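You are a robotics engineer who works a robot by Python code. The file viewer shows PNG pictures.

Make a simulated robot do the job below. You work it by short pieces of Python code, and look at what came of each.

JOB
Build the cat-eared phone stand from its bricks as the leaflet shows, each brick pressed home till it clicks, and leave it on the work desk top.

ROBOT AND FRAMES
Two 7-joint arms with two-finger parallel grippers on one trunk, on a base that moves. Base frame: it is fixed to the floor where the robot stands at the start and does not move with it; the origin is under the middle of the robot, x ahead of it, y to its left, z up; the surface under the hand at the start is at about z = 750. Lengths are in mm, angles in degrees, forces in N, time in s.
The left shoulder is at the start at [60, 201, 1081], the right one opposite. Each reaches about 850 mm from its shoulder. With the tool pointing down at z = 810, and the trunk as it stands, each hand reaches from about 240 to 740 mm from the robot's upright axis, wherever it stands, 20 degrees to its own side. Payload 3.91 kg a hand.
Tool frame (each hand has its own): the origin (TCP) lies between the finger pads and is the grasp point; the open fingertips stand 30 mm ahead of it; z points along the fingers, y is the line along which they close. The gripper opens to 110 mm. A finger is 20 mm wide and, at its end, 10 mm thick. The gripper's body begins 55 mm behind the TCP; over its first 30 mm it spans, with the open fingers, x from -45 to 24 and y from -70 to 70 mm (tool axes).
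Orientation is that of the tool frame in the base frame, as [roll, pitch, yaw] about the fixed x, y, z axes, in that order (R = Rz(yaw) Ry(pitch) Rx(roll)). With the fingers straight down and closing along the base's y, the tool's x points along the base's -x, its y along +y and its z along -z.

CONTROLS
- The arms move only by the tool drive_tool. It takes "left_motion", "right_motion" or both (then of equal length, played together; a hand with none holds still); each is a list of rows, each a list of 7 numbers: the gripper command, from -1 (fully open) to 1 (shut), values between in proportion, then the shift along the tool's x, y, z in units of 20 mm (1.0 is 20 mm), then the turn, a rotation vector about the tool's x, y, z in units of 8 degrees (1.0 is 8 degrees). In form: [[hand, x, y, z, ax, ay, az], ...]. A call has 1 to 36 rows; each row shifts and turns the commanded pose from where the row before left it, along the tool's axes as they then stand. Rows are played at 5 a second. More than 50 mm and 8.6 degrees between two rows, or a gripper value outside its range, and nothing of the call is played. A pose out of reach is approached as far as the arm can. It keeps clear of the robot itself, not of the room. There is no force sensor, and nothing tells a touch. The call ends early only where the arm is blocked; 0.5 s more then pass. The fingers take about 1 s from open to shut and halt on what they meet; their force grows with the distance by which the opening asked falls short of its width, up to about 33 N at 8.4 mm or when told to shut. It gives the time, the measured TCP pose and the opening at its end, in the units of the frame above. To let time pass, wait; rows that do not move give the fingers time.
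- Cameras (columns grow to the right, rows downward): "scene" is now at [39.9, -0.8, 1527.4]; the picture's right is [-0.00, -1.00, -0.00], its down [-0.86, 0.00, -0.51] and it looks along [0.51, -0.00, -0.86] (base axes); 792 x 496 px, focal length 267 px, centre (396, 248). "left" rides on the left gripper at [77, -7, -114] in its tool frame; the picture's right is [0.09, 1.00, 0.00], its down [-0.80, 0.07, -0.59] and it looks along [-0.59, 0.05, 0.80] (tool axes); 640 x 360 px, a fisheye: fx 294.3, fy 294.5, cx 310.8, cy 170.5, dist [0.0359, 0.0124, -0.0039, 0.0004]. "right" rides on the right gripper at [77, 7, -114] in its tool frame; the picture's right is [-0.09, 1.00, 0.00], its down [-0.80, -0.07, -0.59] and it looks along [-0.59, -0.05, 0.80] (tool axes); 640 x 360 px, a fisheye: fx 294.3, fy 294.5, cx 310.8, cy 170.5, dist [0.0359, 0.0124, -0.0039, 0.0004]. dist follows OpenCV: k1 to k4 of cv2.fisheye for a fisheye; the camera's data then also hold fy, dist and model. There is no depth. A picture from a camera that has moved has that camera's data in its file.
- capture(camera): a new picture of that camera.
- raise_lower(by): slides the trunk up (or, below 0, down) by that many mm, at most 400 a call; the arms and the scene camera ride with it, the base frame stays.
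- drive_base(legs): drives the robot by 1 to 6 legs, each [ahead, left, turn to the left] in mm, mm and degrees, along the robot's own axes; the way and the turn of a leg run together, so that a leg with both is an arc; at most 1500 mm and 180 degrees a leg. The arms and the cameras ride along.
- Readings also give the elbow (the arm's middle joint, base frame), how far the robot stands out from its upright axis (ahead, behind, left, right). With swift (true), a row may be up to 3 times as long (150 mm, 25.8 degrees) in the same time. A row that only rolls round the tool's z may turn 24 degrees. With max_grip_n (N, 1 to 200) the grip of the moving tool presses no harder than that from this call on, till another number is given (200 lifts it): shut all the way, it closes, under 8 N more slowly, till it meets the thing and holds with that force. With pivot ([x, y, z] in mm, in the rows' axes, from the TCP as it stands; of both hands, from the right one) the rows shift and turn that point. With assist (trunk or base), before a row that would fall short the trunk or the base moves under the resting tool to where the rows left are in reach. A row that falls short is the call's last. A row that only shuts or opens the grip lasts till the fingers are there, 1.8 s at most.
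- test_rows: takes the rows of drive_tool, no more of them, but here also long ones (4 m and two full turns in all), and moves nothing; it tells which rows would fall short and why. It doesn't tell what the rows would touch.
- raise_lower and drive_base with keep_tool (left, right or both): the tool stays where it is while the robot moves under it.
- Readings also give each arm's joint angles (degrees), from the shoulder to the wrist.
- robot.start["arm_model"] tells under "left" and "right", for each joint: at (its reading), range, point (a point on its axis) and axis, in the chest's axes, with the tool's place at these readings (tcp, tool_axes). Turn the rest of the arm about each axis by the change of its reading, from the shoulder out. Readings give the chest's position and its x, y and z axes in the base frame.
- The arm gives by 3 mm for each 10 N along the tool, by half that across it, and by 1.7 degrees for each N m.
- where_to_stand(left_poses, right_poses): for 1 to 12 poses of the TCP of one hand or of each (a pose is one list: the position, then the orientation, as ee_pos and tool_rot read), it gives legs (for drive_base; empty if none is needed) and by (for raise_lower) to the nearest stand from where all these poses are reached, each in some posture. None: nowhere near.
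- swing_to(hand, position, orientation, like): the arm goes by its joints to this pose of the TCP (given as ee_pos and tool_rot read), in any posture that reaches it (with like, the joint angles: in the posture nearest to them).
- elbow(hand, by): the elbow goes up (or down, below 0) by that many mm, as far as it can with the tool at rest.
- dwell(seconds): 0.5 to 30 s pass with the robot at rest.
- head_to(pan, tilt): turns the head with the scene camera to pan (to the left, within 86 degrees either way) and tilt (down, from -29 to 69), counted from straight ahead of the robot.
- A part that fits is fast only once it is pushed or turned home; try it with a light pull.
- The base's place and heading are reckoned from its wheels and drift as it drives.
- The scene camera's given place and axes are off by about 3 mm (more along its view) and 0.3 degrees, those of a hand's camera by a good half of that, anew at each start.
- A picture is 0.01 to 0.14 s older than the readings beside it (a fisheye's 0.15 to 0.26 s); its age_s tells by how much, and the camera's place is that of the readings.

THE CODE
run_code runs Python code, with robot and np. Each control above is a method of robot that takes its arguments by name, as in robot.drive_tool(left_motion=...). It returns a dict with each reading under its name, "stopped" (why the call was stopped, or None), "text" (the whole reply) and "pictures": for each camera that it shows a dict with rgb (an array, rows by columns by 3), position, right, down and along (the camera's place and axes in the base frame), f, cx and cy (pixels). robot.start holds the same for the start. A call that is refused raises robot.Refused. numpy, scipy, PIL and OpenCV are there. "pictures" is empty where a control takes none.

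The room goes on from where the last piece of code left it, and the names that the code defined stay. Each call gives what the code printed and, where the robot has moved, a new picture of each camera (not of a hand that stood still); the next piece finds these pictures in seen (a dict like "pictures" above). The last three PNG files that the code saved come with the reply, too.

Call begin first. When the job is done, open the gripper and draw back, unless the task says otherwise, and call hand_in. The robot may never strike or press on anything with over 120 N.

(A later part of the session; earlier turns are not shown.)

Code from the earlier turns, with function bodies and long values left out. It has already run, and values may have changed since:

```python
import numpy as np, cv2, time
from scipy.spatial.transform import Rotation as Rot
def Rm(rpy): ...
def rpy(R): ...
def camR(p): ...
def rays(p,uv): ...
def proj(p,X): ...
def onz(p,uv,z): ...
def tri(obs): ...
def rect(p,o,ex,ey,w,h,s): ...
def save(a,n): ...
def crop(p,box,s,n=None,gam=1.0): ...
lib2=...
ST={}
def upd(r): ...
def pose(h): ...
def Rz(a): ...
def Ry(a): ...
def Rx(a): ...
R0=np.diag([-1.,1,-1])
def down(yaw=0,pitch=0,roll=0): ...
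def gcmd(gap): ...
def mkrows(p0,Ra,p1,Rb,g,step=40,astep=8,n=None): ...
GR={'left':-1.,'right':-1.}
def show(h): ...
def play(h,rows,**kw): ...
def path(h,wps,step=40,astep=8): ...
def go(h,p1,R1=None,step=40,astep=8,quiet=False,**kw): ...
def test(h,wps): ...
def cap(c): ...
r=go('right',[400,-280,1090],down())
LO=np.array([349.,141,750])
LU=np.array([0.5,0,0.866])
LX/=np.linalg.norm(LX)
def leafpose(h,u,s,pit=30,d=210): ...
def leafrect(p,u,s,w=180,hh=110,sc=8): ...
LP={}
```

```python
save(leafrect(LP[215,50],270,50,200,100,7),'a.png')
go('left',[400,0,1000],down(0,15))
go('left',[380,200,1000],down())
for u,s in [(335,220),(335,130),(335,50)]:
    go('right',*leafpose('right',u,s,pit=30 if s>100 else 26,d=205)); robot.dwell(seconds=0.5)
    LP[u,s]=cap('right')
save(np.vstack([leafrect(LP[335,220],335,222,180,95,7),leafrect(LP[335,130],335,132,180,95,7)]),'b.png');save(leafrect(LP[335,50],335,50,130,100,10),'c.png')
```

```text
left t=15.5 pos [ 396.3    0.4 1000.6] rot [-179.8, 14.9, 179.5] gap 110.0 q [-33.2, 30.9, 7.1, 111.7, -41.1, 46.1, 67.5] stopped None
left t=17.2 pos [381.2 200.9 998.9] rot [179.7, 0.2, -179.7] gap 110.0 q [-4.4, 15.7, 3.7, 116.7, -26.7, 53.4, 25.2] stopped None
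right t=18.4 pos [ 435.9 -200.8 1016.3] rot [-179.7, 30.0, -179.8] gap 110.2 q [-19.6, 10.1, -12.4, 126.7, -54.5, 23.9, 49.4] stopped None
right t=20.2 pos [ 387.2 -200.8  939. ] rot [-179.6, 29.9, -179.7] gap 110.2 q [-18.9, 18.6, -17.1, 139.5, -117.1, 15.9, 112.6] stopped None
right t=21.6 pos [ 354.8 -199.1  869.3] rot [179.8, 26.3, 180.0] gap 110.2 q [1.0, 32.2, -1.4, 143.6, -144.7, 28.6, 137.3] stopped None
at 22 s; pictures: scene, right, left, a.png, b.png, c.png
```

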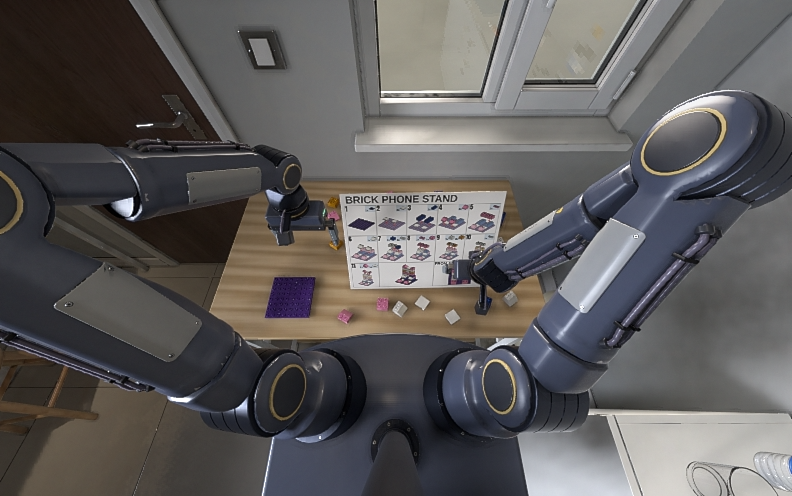

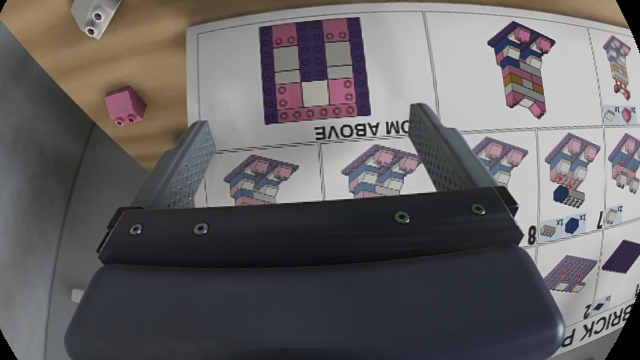

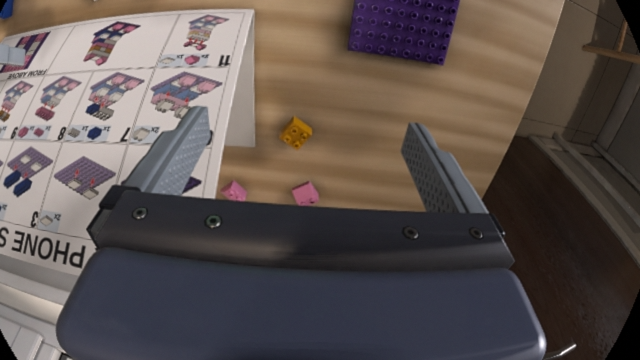

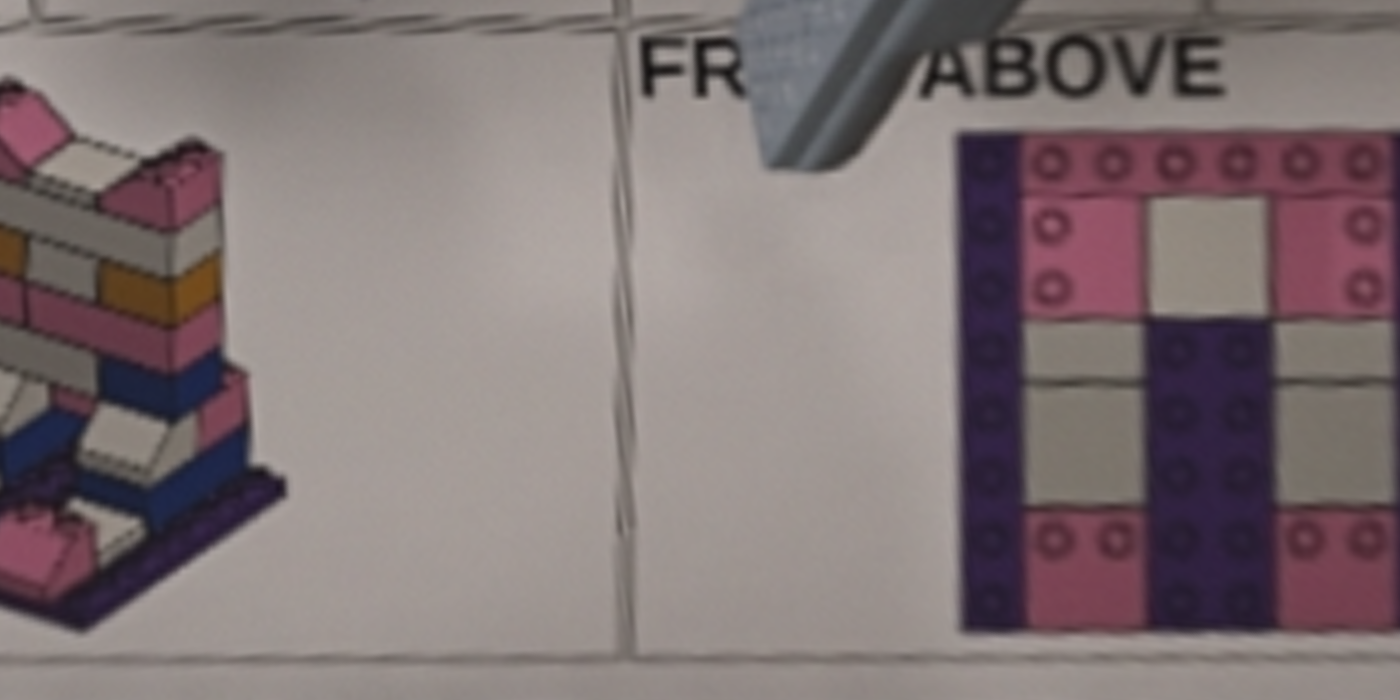

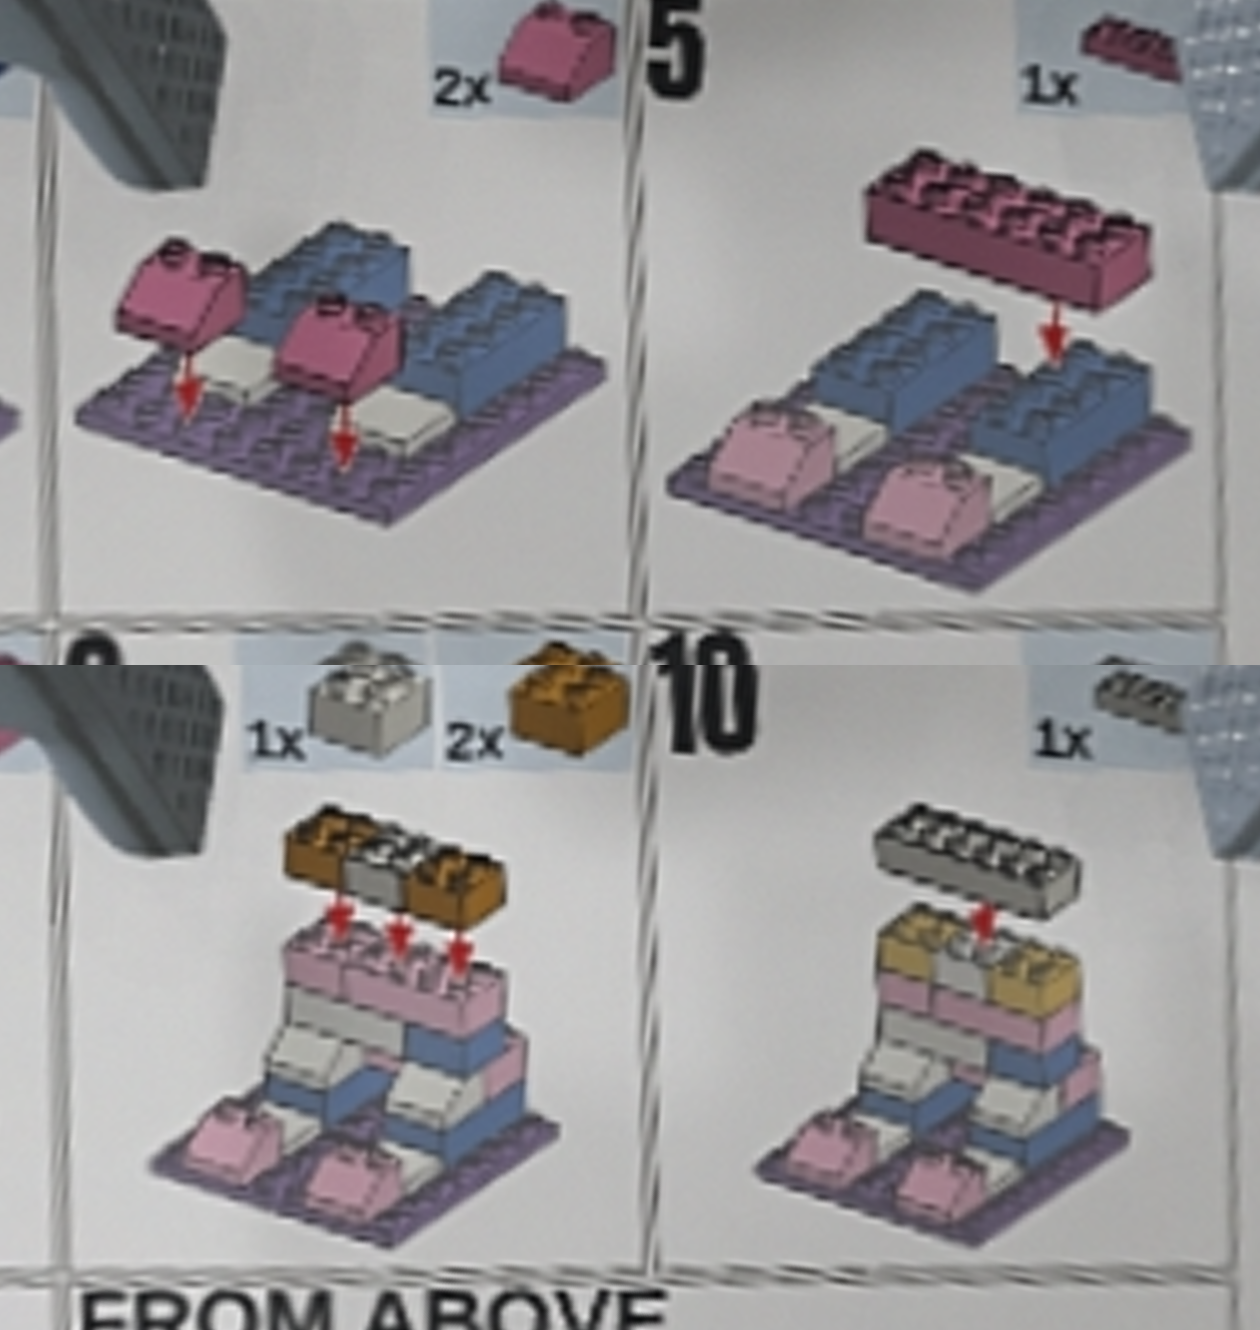

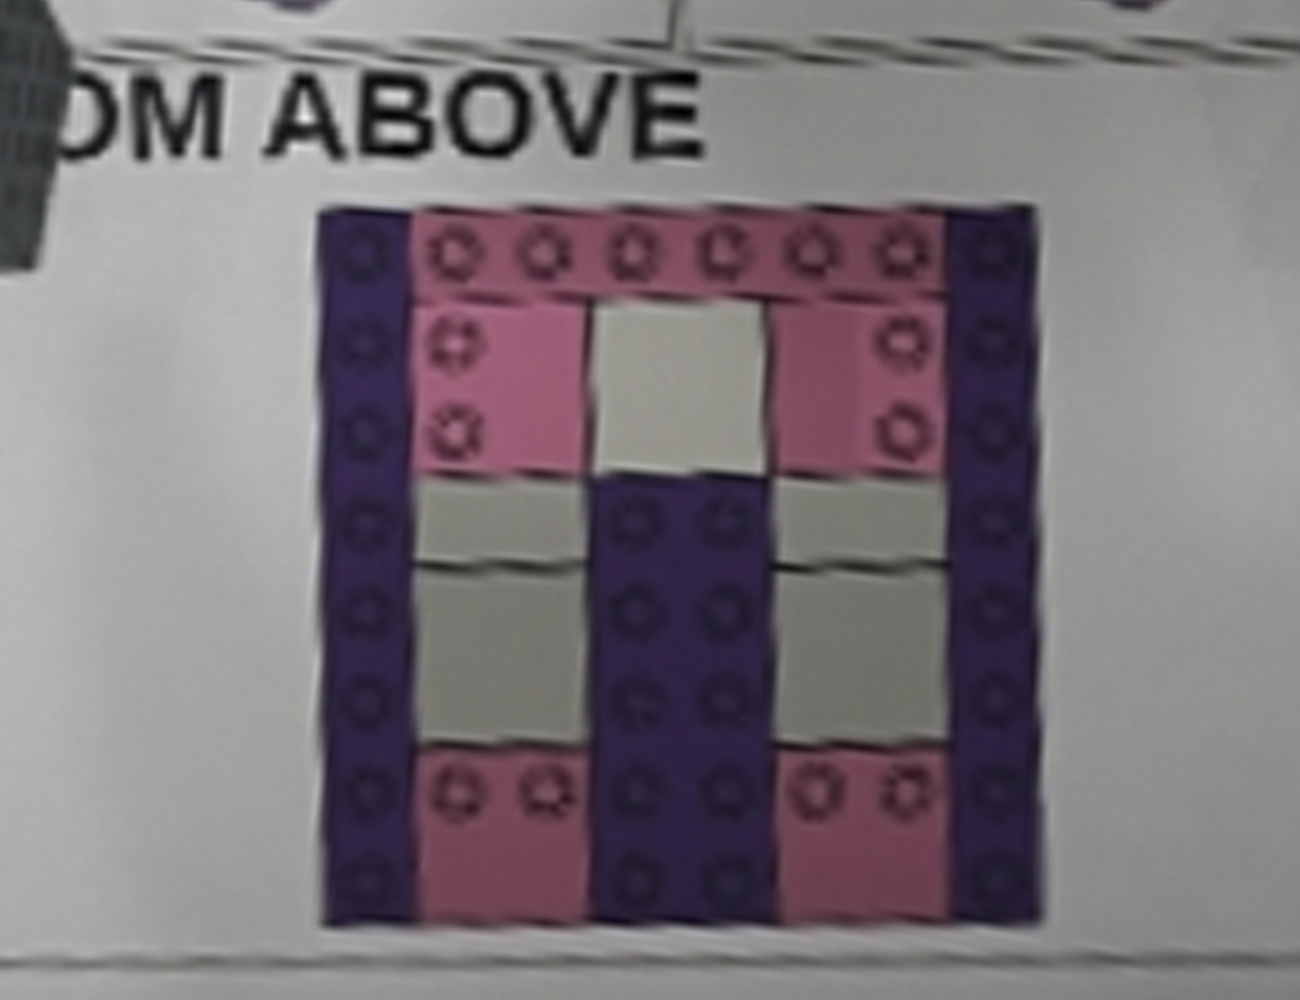

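```python
go('right',[380,-230,990],down(0,15))
go('right',[400,-400,1060],down())
print(test('right',[([600,-400,1060],down(0))]))
print(test('left',[([450,280,1060],down(0)),([640,280,1060],down(0))]))
go('left',[450,280,1060],down())
go('left',[640,260,1060],down())
go('right',[620,-400,1060],down())
```

```text
right t=24.7 pos [ 382.6 -231.9  993.8] rot [179.8, 15.0, 179.5] gap 110.2 q [24.0, 9.0, 27.8, 126.9, -41.9, 37.8, 32.9] stopped None
right t=26.1 pos [ 401.3 -401.4 1059.5] rot [179.7, -0.3, -179.7] gap 110.2 q [38.0, 11.4, 20.9, 96.2, -24.6, 68.9, -9.8] stopped None
every row is in reach
every row is in reach
left t=27.4 pos [ 450.8  278.7 1059. ] rot [-179.5, -0.3, -179.9] gap 110.0 q [3.1, 17.8, 1.8, 95.1, -21.8, 68.4, 7.0] stopped None
left t=29.0 pos [ 638.9  262.7 1060.5] rot [179.9, 0.1, -179.8] gap 110.0 q [0.4, 51.7, 3.1, 40.7, -22.7, 88.0, 2.6] stopped None
right t=31.4 pos [ 618.8 -399.9 1059.4] rot [179.8, 0.0, 179.8] gap 110.2 q [18.8, 50.6, 20.2, 35.9, -35.3, 92.3, -8.2] stopped None
at 31 s; pictures: scene, right, left
```

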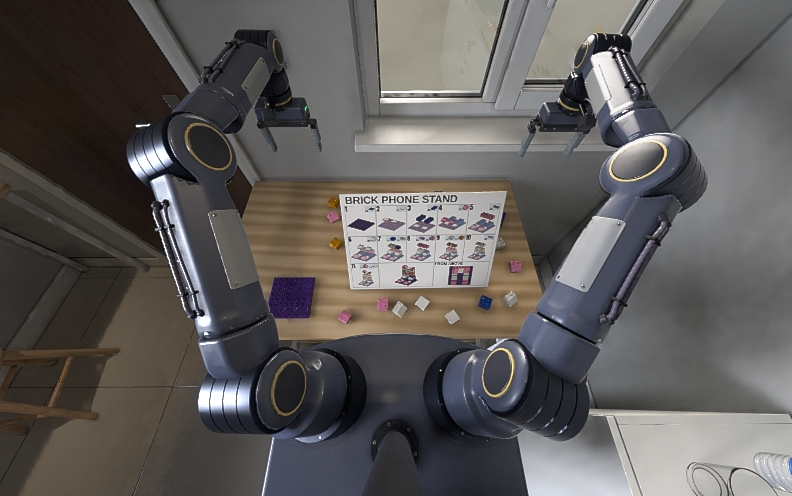

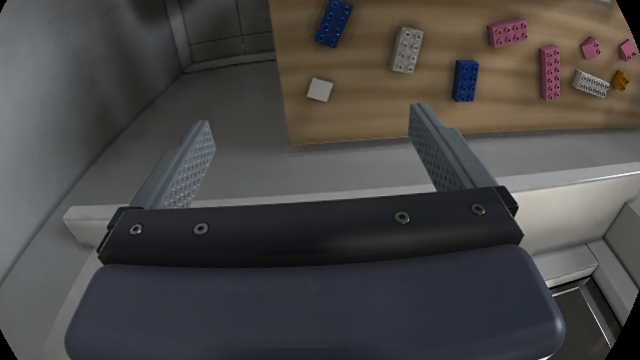

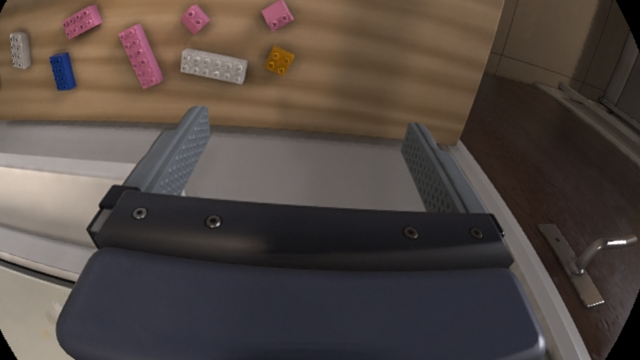

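```python
def plan(p,x0,x1,y0,y1,z,s):  # up = +x, left=+y
    return rect(p,[x1,y1,z],[0,-1,0],[-1,0,0],y1-y0,x1-x0,s)
S1=seen['scene'];L1=seen['left'];R1=seen['right']
a=np.vstack([plan(L1,520,820,-470,330,769,2),plan(R1,520,820,-470,330,769,2)]); save(a,'a.png')
print('sill front-left', tri([(S1,(356,146)),(R1,(640,172))]))
print(tri([(S1,(631,143)),(R1,(68,208))]))
go('left',[560,300,1040],down(-60,0))
L2=cap('left'); 
go('right',[540,-450,1040],down(60,0))
R2=cap('right')
```

```text
sill front-left (array([770.37, 127.61, 938.22]), [[0.1, 0.8], [0.4, 1.5]])
(array([ 720.4 , -710.87,  979.67]), [[-3.3, 2.8], [-5.0, 6.1]])
left t=33.4 pos [ 559.   298.  1040.3] rot [179.9, -0.2, 119.7] gap 110.0 q [11.5, 36.1, 12.9, 70.4, -28.8, 75.5, -53.8] stopped None
right t=35.5 pos [ 541.8 -450.3 1040.4] rot [179.8, 0.0, -119.9] gap 110.2 q [35.6, 39.0, 30.4, 59.2, -38.4, 83.0, -68.0] stopped None
at 35 s; pictures: scene, right, left, a.png
```

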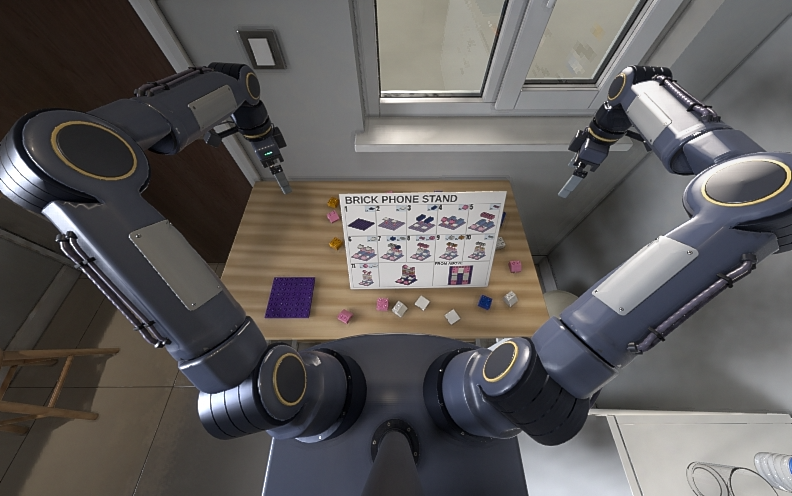

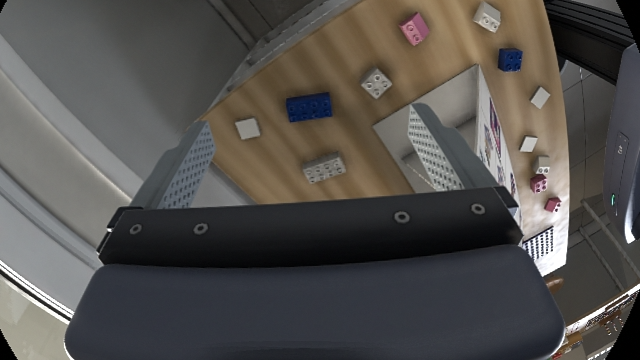

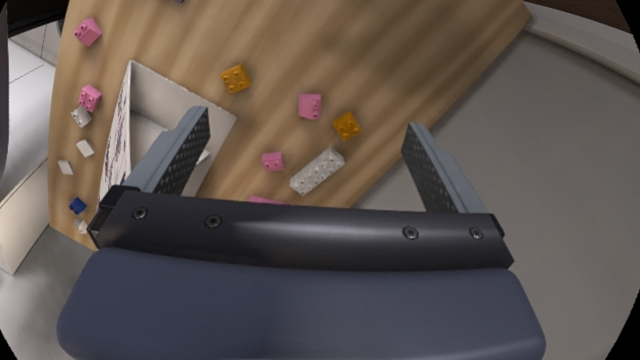

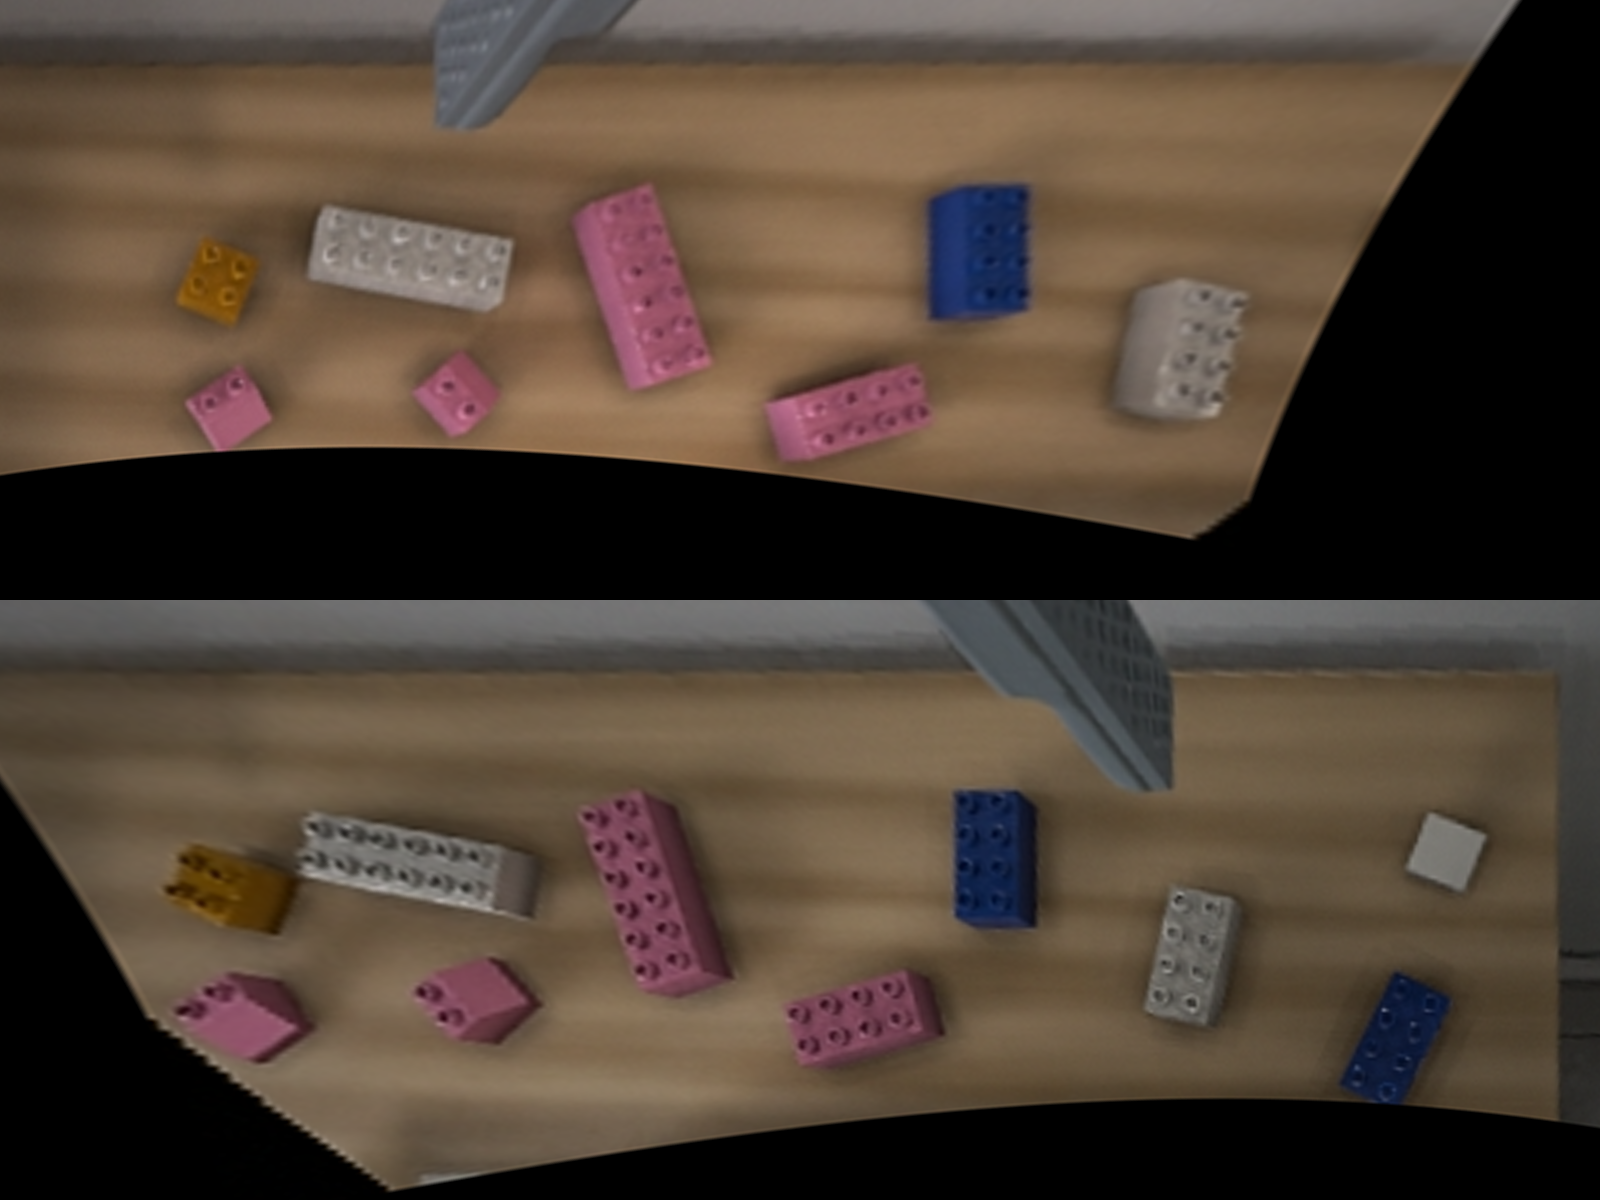

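```python
print('foot',onz(L2,[(132,60),(236,117)],752),onz(R2,[(478,65),(373,125)],752))
save(np.hstack([crop(L2,(80,40,280,240),4),crop(R2,(350,40,550,240),4)]),'b.png')
go('right',[400,-400,1040],down(0,0))
go('left',[400,320,1000],down(0,0))
go('left',[340,315,840],down(0,0))
robot.dwell(seconds=0.5)
p=cap('left'); crop(p,(160,0,480,200),5,'a.png',gam=0.7)
```

```text
foot [[343.48 135.54 752.  ]
 [531.09 136.95 752.  ]] [[ 347.76 -286.25  752.  ]
 [ 537.82 -285.45  752.  ]]
right t=37.7 pos [ 399.2 -398.9 1038.8] rot [-179.7, 0.0, -179.9] gap 110.2 q [38.8, 12.3, 21.1, 98.9, -26.2, 65.0, -8.2] stopped None
left t=39.9 pos [ 399.4  319.4 1001.1] rot [-180.0, -0.1, 180.0] gap 110.0 q [11.4, 14.2, -0.1, 108.6, -24.1, 55.5, 1.9] stopped None
left t=41.4 pos [337.8 316.7 838.2] rot [-180.0, 0.0, -179.9] gap 110.0 q [15.5, 31.5, -9.5, 124.6, -40.6, 20.8, 14.4] stopped None
at 42 s; pictures: scene, right, left, b.png, a.png
```

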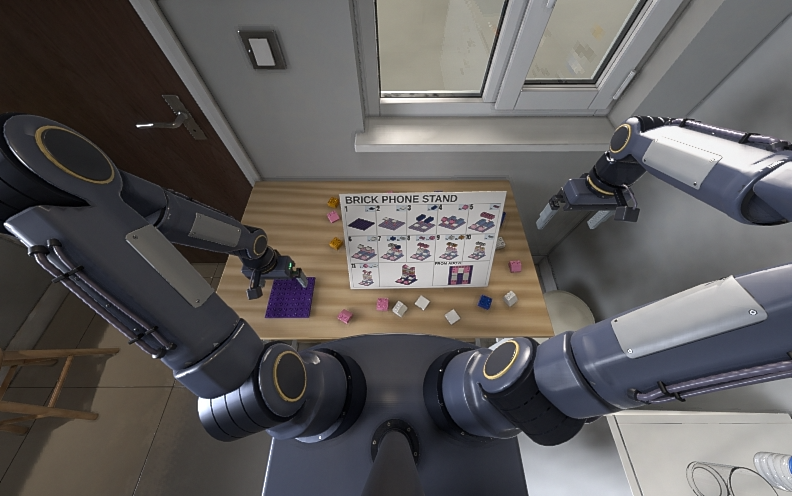

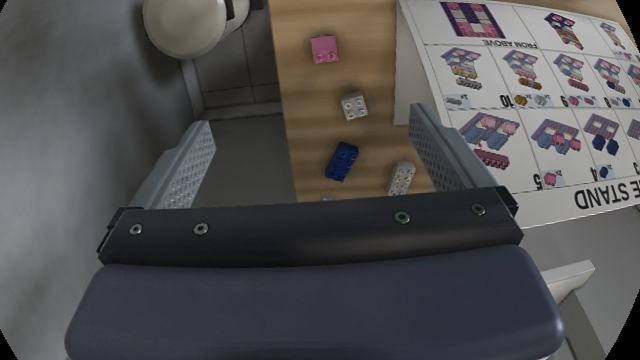

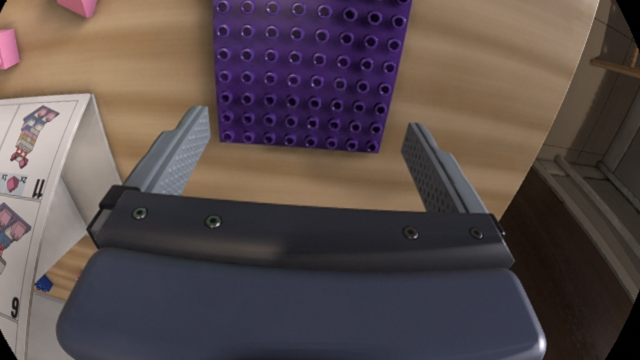

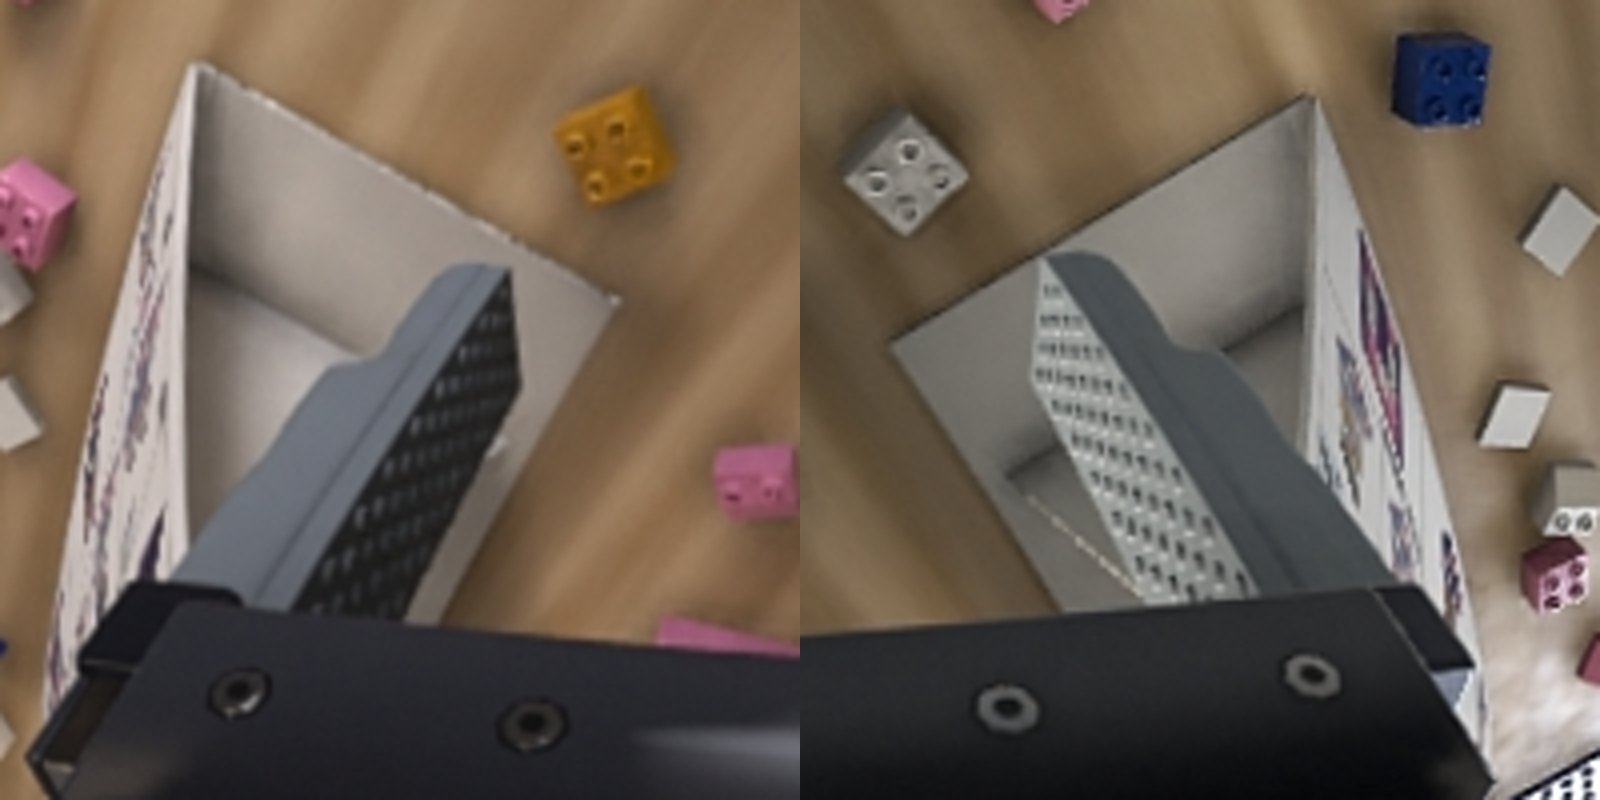

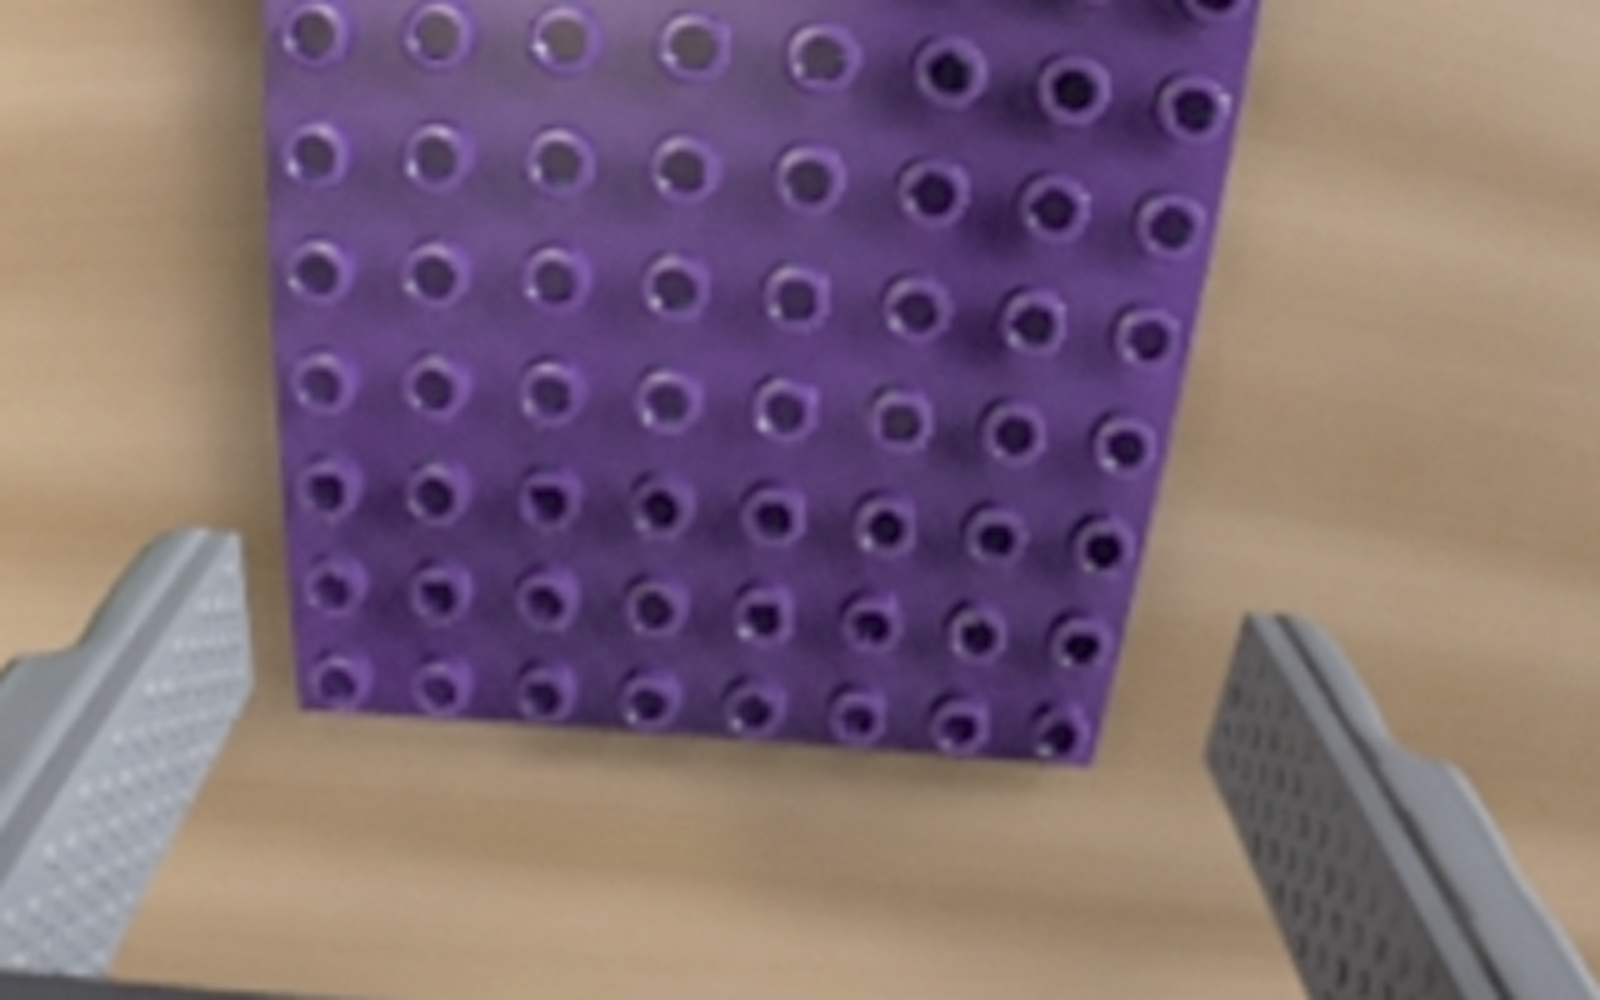

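```python
def shot(h,wait=0.5):
    r=upd(robot.dwell(seconds=wait)); p=cap(h); p=dict(p); p['tcp'],p['R']=pose(h); p['gap']=ST[h+'_finger_gap']; p['hand']=h
    return p
CAL=[shot('left')]
PC=np.array([323.,315,0])
for yaw,z,off,pit in [(0,900,10,0),(0,805,15,0),(-45,840,10,0),(-90,840,10,0),(-90,805,15,0),(-90,900,0,0),(-45,880,-20,15),(0,880,20,-12),(45,840,10,0),(90,840,10,0),(90,805,15,0),(90,900,0,0),(0,860,0,0)]:
    t=PC+Rz(yaw)@np.array([off,0,0])+np.array([0,0,z])
    go('left',t,down(yaw,pit)); CAL.append(shot('left'))
import pickle; pickle.dump(CAL,open('cal.pk','wb'))
ims=[cv2.resize(c['rgb'][:220,100:540],None,fx=.8,fy=.8,interpolation=cv2.INTER_AREA) for c in CAL]; ims+= [ims[0]*0]*2
save(np.vstack([np.hstack(ims[i:i+4]) for i in range(0,16,4)]),'a.png')
```

```text
left t=43.2 pos [335.1 315.2 899.5] rot [179.9, 0.0, 180.0] gap 110.0 q [16.1, 19.6, -4.1, 125.7, -34.1, 32.3, 8.7] stopped None
left t=44.7 pos [338.5 313.2 805.9] rot [-179.9, 0.2, 179.9] gap 110.0 q [13.3, 38.2, -14.0, 124.0, -43.5, 13.9, 18.2] stopped None
left t=46.7 pos [330.7 307.  839.8] rot [179.9, 0.0, 135.0] gap 110.0 q [22.5, 30.4, -0.3, 127.1, -52.9, 23.1, -18.6] stopped None
left t=49.1 pos [322.3 305.9 841.1] rot [180.0, 0.1, 89.7] gap 110.0 q [30.3, 29.9, 8.4, 128.6, -60.7, 25.9, -57.2] stopped None
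left t=50.2 pos [322.  303.3 805.5] rot [180.0, 0.3, 89.9] gap 110.0 q [26.9, 37.2, 2.6, 127.6, -72.3, 20.5, -45.4] stopped None
left t=51.7 pos [323.7 313.  898.8] rot [179.9, 0.2, 89.9] gap 110.0 q [36.1, 19.1, 17.9, 128.1, -45.7, 35.4, -71.3] stopped None
left t=54.3 pos [307.3 328.2 880.8] rot [179.6, 14.9, 134.9] gap 110.0 q [51.4, 17.9, 17.0, 132.3, -22.4, 17.3, -62.1] stopped None
left t=56.8 pos [343.2 314.6 879.4] rot [179.9, -12.1, -179.9] gap 110.0 q [11.2, 29.3, -8.5, 116.4, -27.6, 43.5, 5.1] stopped None
left t=58.9 pos [328.8 322.9 840.4] rot [-179.6, 0.0, -134.6] gap 110.0 q [6.4, 31.7, -22.3, 126.1, -22.6, 16.6, 41.8] stopped None
left t=61.2 pos [325.3 324.8 838.9] rot [-180.0, 0.2, -89.9] gap 110.0 q [-1.3, 33.8, -32.3, 126.8, -4.0, 14.9, 68.8] stopped None
left t=63.0 pos [322.7 329.6 804.6] rot [179.9, 0.2, -90.0] gap 110.0 q [4.9, 39.9, -28.3, 125.3, -2.8, 9.2, 66.7] stopped None
left t=64.6 pos [323.1 315.1 902.2] rot [179.9, -0.3, -90.1] gap 110.0 q [-12.9, 22.2, -39.0, 127.8, -9.7, 27.1, 75.3] stopped None
left t=68.0 pos [322.8 316.7 857.6] rot [-179.8, 0.1, 179.9] gap 110.0 q [9.9, 26.9, -16.0, 128.2, -32.9, 20.6, 6.5] stopped None
at 68 s; pictures: scene, left, a.png
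```

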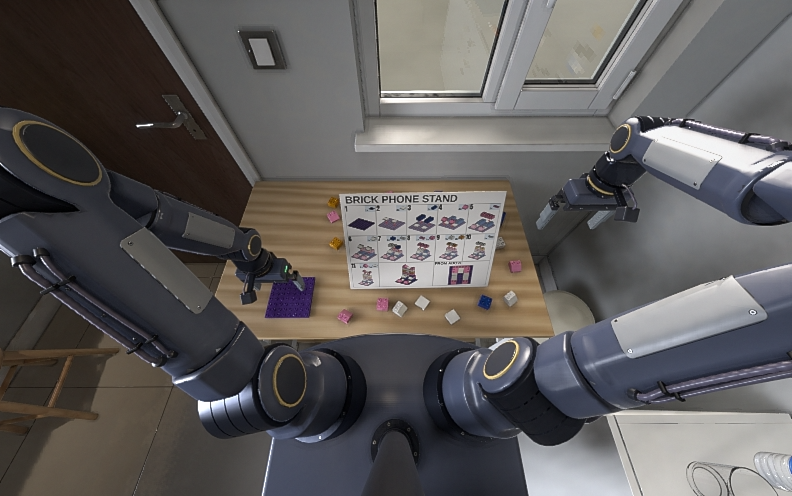

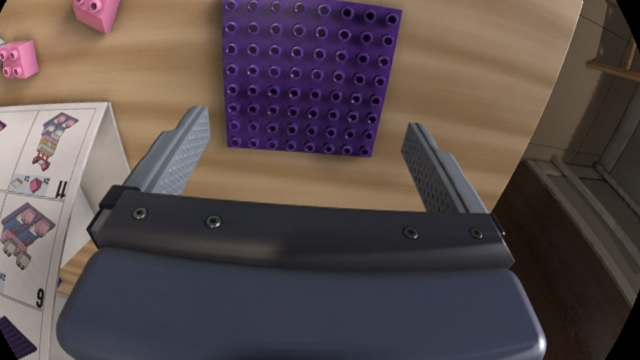

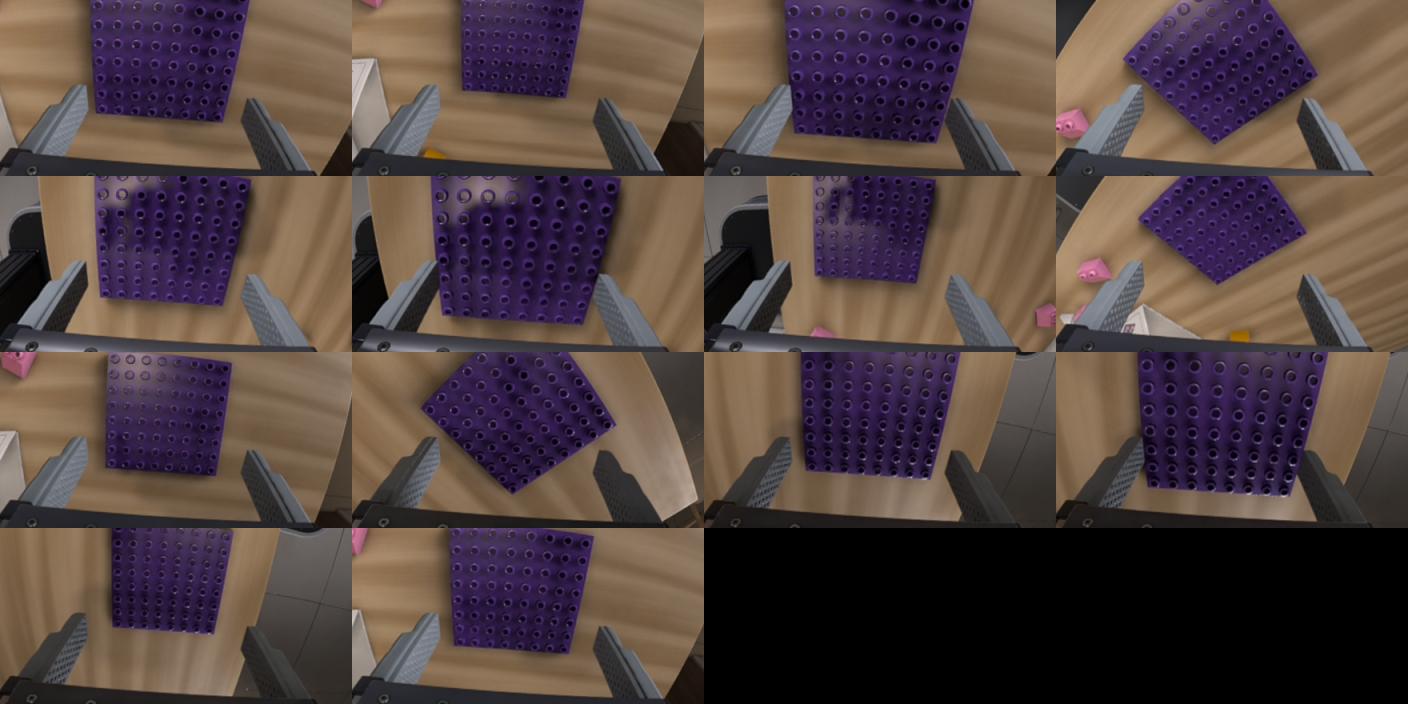

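```python
def g(a,gam=0.6): return (255*(a/255.)**gam).astype(np.uint8)
ims=[g(plan(CAL[i],248,398,240,390,760,3.5)) for i in (0,2,5,7,11,12)]
save(np.vstack([np.hstack(ims[:3]),np.hstack(ims[3:])]),'a.png')
for c in CAL[:4]:
    print(c['R'].T@(np.array(c['position'])-c['tcp']), (c['R'].T@camR(c)).T.ravel().round(4).tolist(), c['position'],c['age_s'])
```

```text
[  76.11   -7.17 -113.87] [0.0869, 0.9963, -0.0, -0.8008, 0.0699, -0.5949, -0.5926, 0.0518, 0.8039] [262.  309.4 952.5] 0.196
[  77.1    -7.2  -115.37] [0.0871, 0.9962, -0.0002, -0.8005, 0.0698, -0.5954, -0.5931, 0.052, 0.8036] [ 258.3  307.9 1014.7] 0.186
[  76.69   -7.43 -114.77] [0.0896, 0.996, -0.0004, -0.801, 0.0719, -0.5944, -0.592, 0.0535, 0.8042] [261.4 305.8 920.8] 0.185
[  78.22   -6.59 -114.86] [0.0882, 0.9961, -0.0001, -0.7994, 0.0706, -0.5967, -0.5944, 0.0527, 0.8025] [270.8 357.5 954.6] 0.167
at 68 s; pictures: a.png
```

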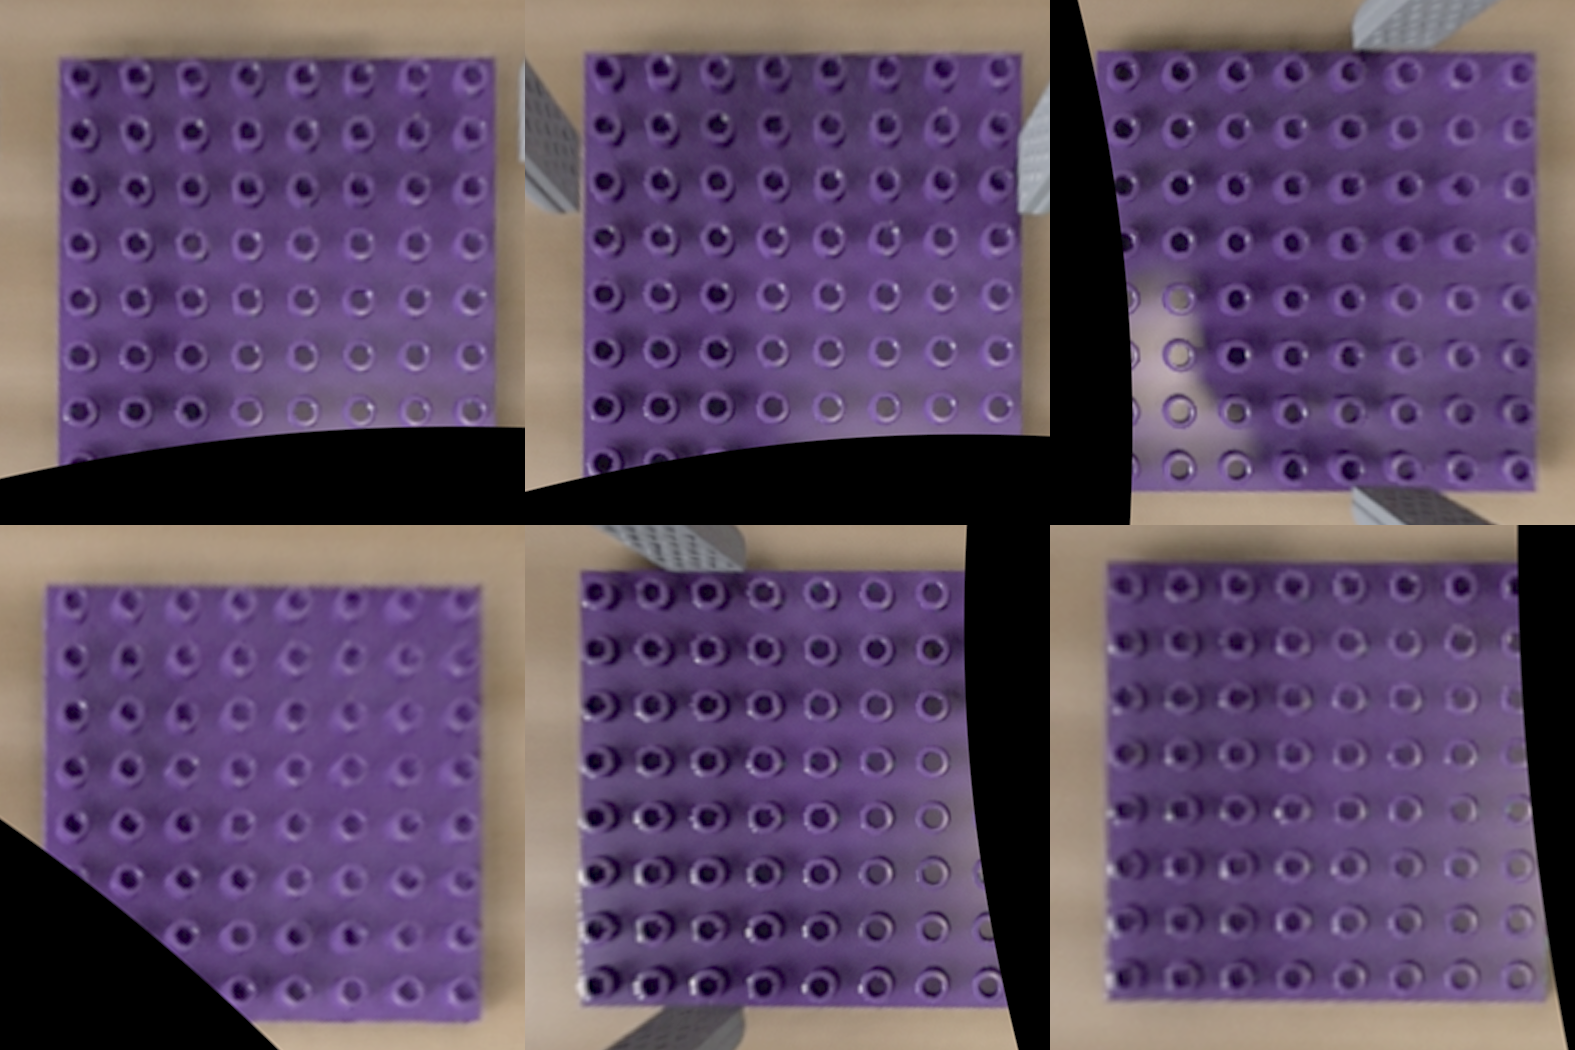

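```python
lib3=r'''
from scipy.optimize import least_squares
from scipy import ndimage as ndi
def chan(rgb,col):
    a=rgb.astype(np.float32)
    if col=='purple': return a[...,2]-a[...,1]+0.3*(a[...,0]-a[...,1])
    if col=='blue': return a[...,2]-a[...,0]
    if col=='pink': return a[...,0]-a[...,1]
    if col=='gold': return a[...,0]-a[...,2]
    return a.mean(-1)
def samp(img,uv):
    uv=np.asarray(uv,np.float32)
    return ndi.map_coordinates(img,[uv[...,1],uv[...,0]],order=1,mode='nearest')
def _kern(s,r0=2.75,r1=4.1):
    n=int(np.ceil(r1*s))+2; y,x=np.mgrid[-n:n+1,-n:n+1]/s; r=np.hypot(x,y)
    a=np.clip((r0-r)*s+.5,0,1)*np.clip((r-1.0)*s+.5,0.3,1); b=np.clip((r1-r)*s+.5,0,1)*np.clip((r-r0)*s+.5,0,1)
    return (b/b.sum()-a/a.sum()).astype(np.float32)
def findstud(p,img,X,ex,ey,rng=2.5,s=5):
    K=_kern(s); n=K.shape[0]//2+int(rng*s)
    v,u=np.mgrid[-n:n+1,-n:n+1]/s
    uv=proj(p,X+u[...,None]*ex+v[...,None]*ey)
    c=proj(p,X)
    m=4.3*p['f']/np.linalg.norm(X-p['position'])
    if c[0]<m or c[1]<m or c[0]>639-m or c[1]>359-m: return None
    pa=samp(img,uv).astype(np.float32)
    sc=cv2.matchTemplate(pa,K,cv2.TM_CCORR)
    i,j=np.unravel_index(sc.argmax(),sc.shape)
    if min(i,j)==0 or i==sc.shape[0]-1 or j==sc.shape[1]-1: return None
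    di=.5*(sc[i-1,j]-sc[i+1,j])/(sc[i-1,j]-2*sc[i,j]+sc[i+1,j]); dj=.5*(sc[i,j-1]-sc[i,j+1])/(sc[i,j-1]-2*sc[i,j]+sc[i,j+1])
    h=sc.shape[0]//2; k=K.shape[0]
    w=pa[i:i+k,j:j+k]; msk=K!=0; ww=w[msk]-w[msk].mean(); ncc=(ww*K[msk]).sum()/(np.linalg.norm(ww)*np.linalg.norm(K[msk])+1e-6)
    Y=X+ex*(j+dj-h)/s+ey*(i+di-h)/s
    return proj(p,Y),Y,sc[i,j],ncc
def withcam(p,pos,Rc):
    q=dict(p); q['position']=np.array(pos,float); q['right'],q['down'],q['along']=Rc[:,0],Rc[:,1],Rc[:,2]; return q
def orth(M):
    U,_,V=np.linalg.svd(M); return U@V
'''
open('lib3.py','w').write(lib3); exec(lib3)
EX=np.array([1.,0,0]);EY=np.array([0,1.,0]);EZ=np.array([0,0,1.])
grid=np.array([[(i-3.5)*16,(j-3.5)*16,0] for i in range(8) for j in range(8)])
OBS=[]
for c in CAL:
    img=chan(c['rgb'],'purple'); o=[]
    for k,gp in enumerate(grid):
        f=findstud(c,img,gp+[321.5,311.5,760],EX,EY,rng=5)
        if f and f[3]>0.55: o.append((k,f[0],f[1]-gp,f[2],f[3]))
    OBS.append(o); d=np.array([x[2] for x in o]); print(len(o),np.median(d,0),d.std(0),np.median([x[4] for x in o]))
def pnp(c,o,pitch=16):
    X=np.array([grid[x[0]] for x in o])*pitch/16+[321.5,311.5,760]; U=np.array([x[1] for x in o]); Rc=orth(camR(c))
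    f=lambda v:(proj(withcam(c,c['position']+v[:3],Rot.from_rotvec(v[3:]/100).as_matrix()@Rc),X)-U).ravel()
    r=least_squares(f,np.zeros(6),loss='soft_l1',f_scale=0.3); return r.x,np.median(abs(r.fun))*1.48
for c,o in zip(CAL,OBS): print(*pnp(c,o))
```

```text
53 [320.3  311.41 760.  ] [0.13 0.12 0.  ] 0.724312
46 [320.73 311.3  760.  ] [0.22 0.18 0.  ] 0.66263855
53 [321.87 311.21 760.  ] [0.22 0.23 0.  ] 0.7482567
55 [320.65 312.32 760.  ] [0.21 0.16 0.  ] 0.70059377
56 [319.87 313.42 760.  ] [0.22 0.16 0.  ] 0.7000325
56 [320.18 312.79 760.  ] [0.52 0.37 0.  ] 0.69967234
54 [320.05 315.   760.  ] [0.25 0.3  0.  ] 0.6658261
39 [320.13 313.64 760.  ] [0.23 0.24 0.  ] 0.641047
61 [320.9  310.98 760.  ] [0.32 0.33 0.  ] 0.6824243
57 [324.07 311.73 760.  ] [0.36 0.24 0.  ] 0.7320244
57 [323.61 313.34 760.  ] [0.25 0.14 0.  ] 0.7245244
55 [322.24 313.92 760.  ] [0.26 0.14 0.  ] 0.77979946
50 [324.32 312.64 760.  ] [0.21 0.66 0.  ] 0.6317681
57 [321.48 311.09 760.  ] [0.33 0.28 0.  ] 0.6983417
[ 0.33  0.5  -0.11 -0.23 -0.43  0.06] 0.15132912905440435
[ 1.24  1.74 -0.72 -0.63  0.11  0.14] 0.15796847213425735
[-0.1   0.53 -0.97 -0.22 -0.09  0.16] 0.1500909094558827
[ 0.83 -0.52 -1.01 -0.27 -0.12  0.04] 0.16253301230973533
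[-0.65 -0.61 -0.99 -0.75 -1.02  0.34] 0.16563719158870782
[-0.19 -1.92 -1.99 -0.1  -0.78  0.41] 0.22153994277591552
[-0.68 -0.62  0.11 -1.06 -0.71  0.47] 0.12941071262196147
[ 0.88 -0.83  0.25 -0.58 -0.02  0.22] 0.17744958409774256
[ 1.12  2.92 -1.83 -0.97  0.15  0.11] 0.0974193522430852
[-1.35 -1.23 -1.87  0.67  0.31  0.25] 0.16353867908687192
[-1.11 -2.72 -1.57  0.65  0.44  0.23] 0.13714609341296977
[-0.39 -3.46 -1.61  0.89  0.19  0.14] 0.13345443587251055
[-2.59 -0.62 -0.78 -0.11  0.07  0.12] 0.12852842589299712
[ 0.09 -0.02 -1.8   0.15 -0.23  0.19] 0.16819970983940266
at 68 s; pictures: none, as the robot has not moved
```

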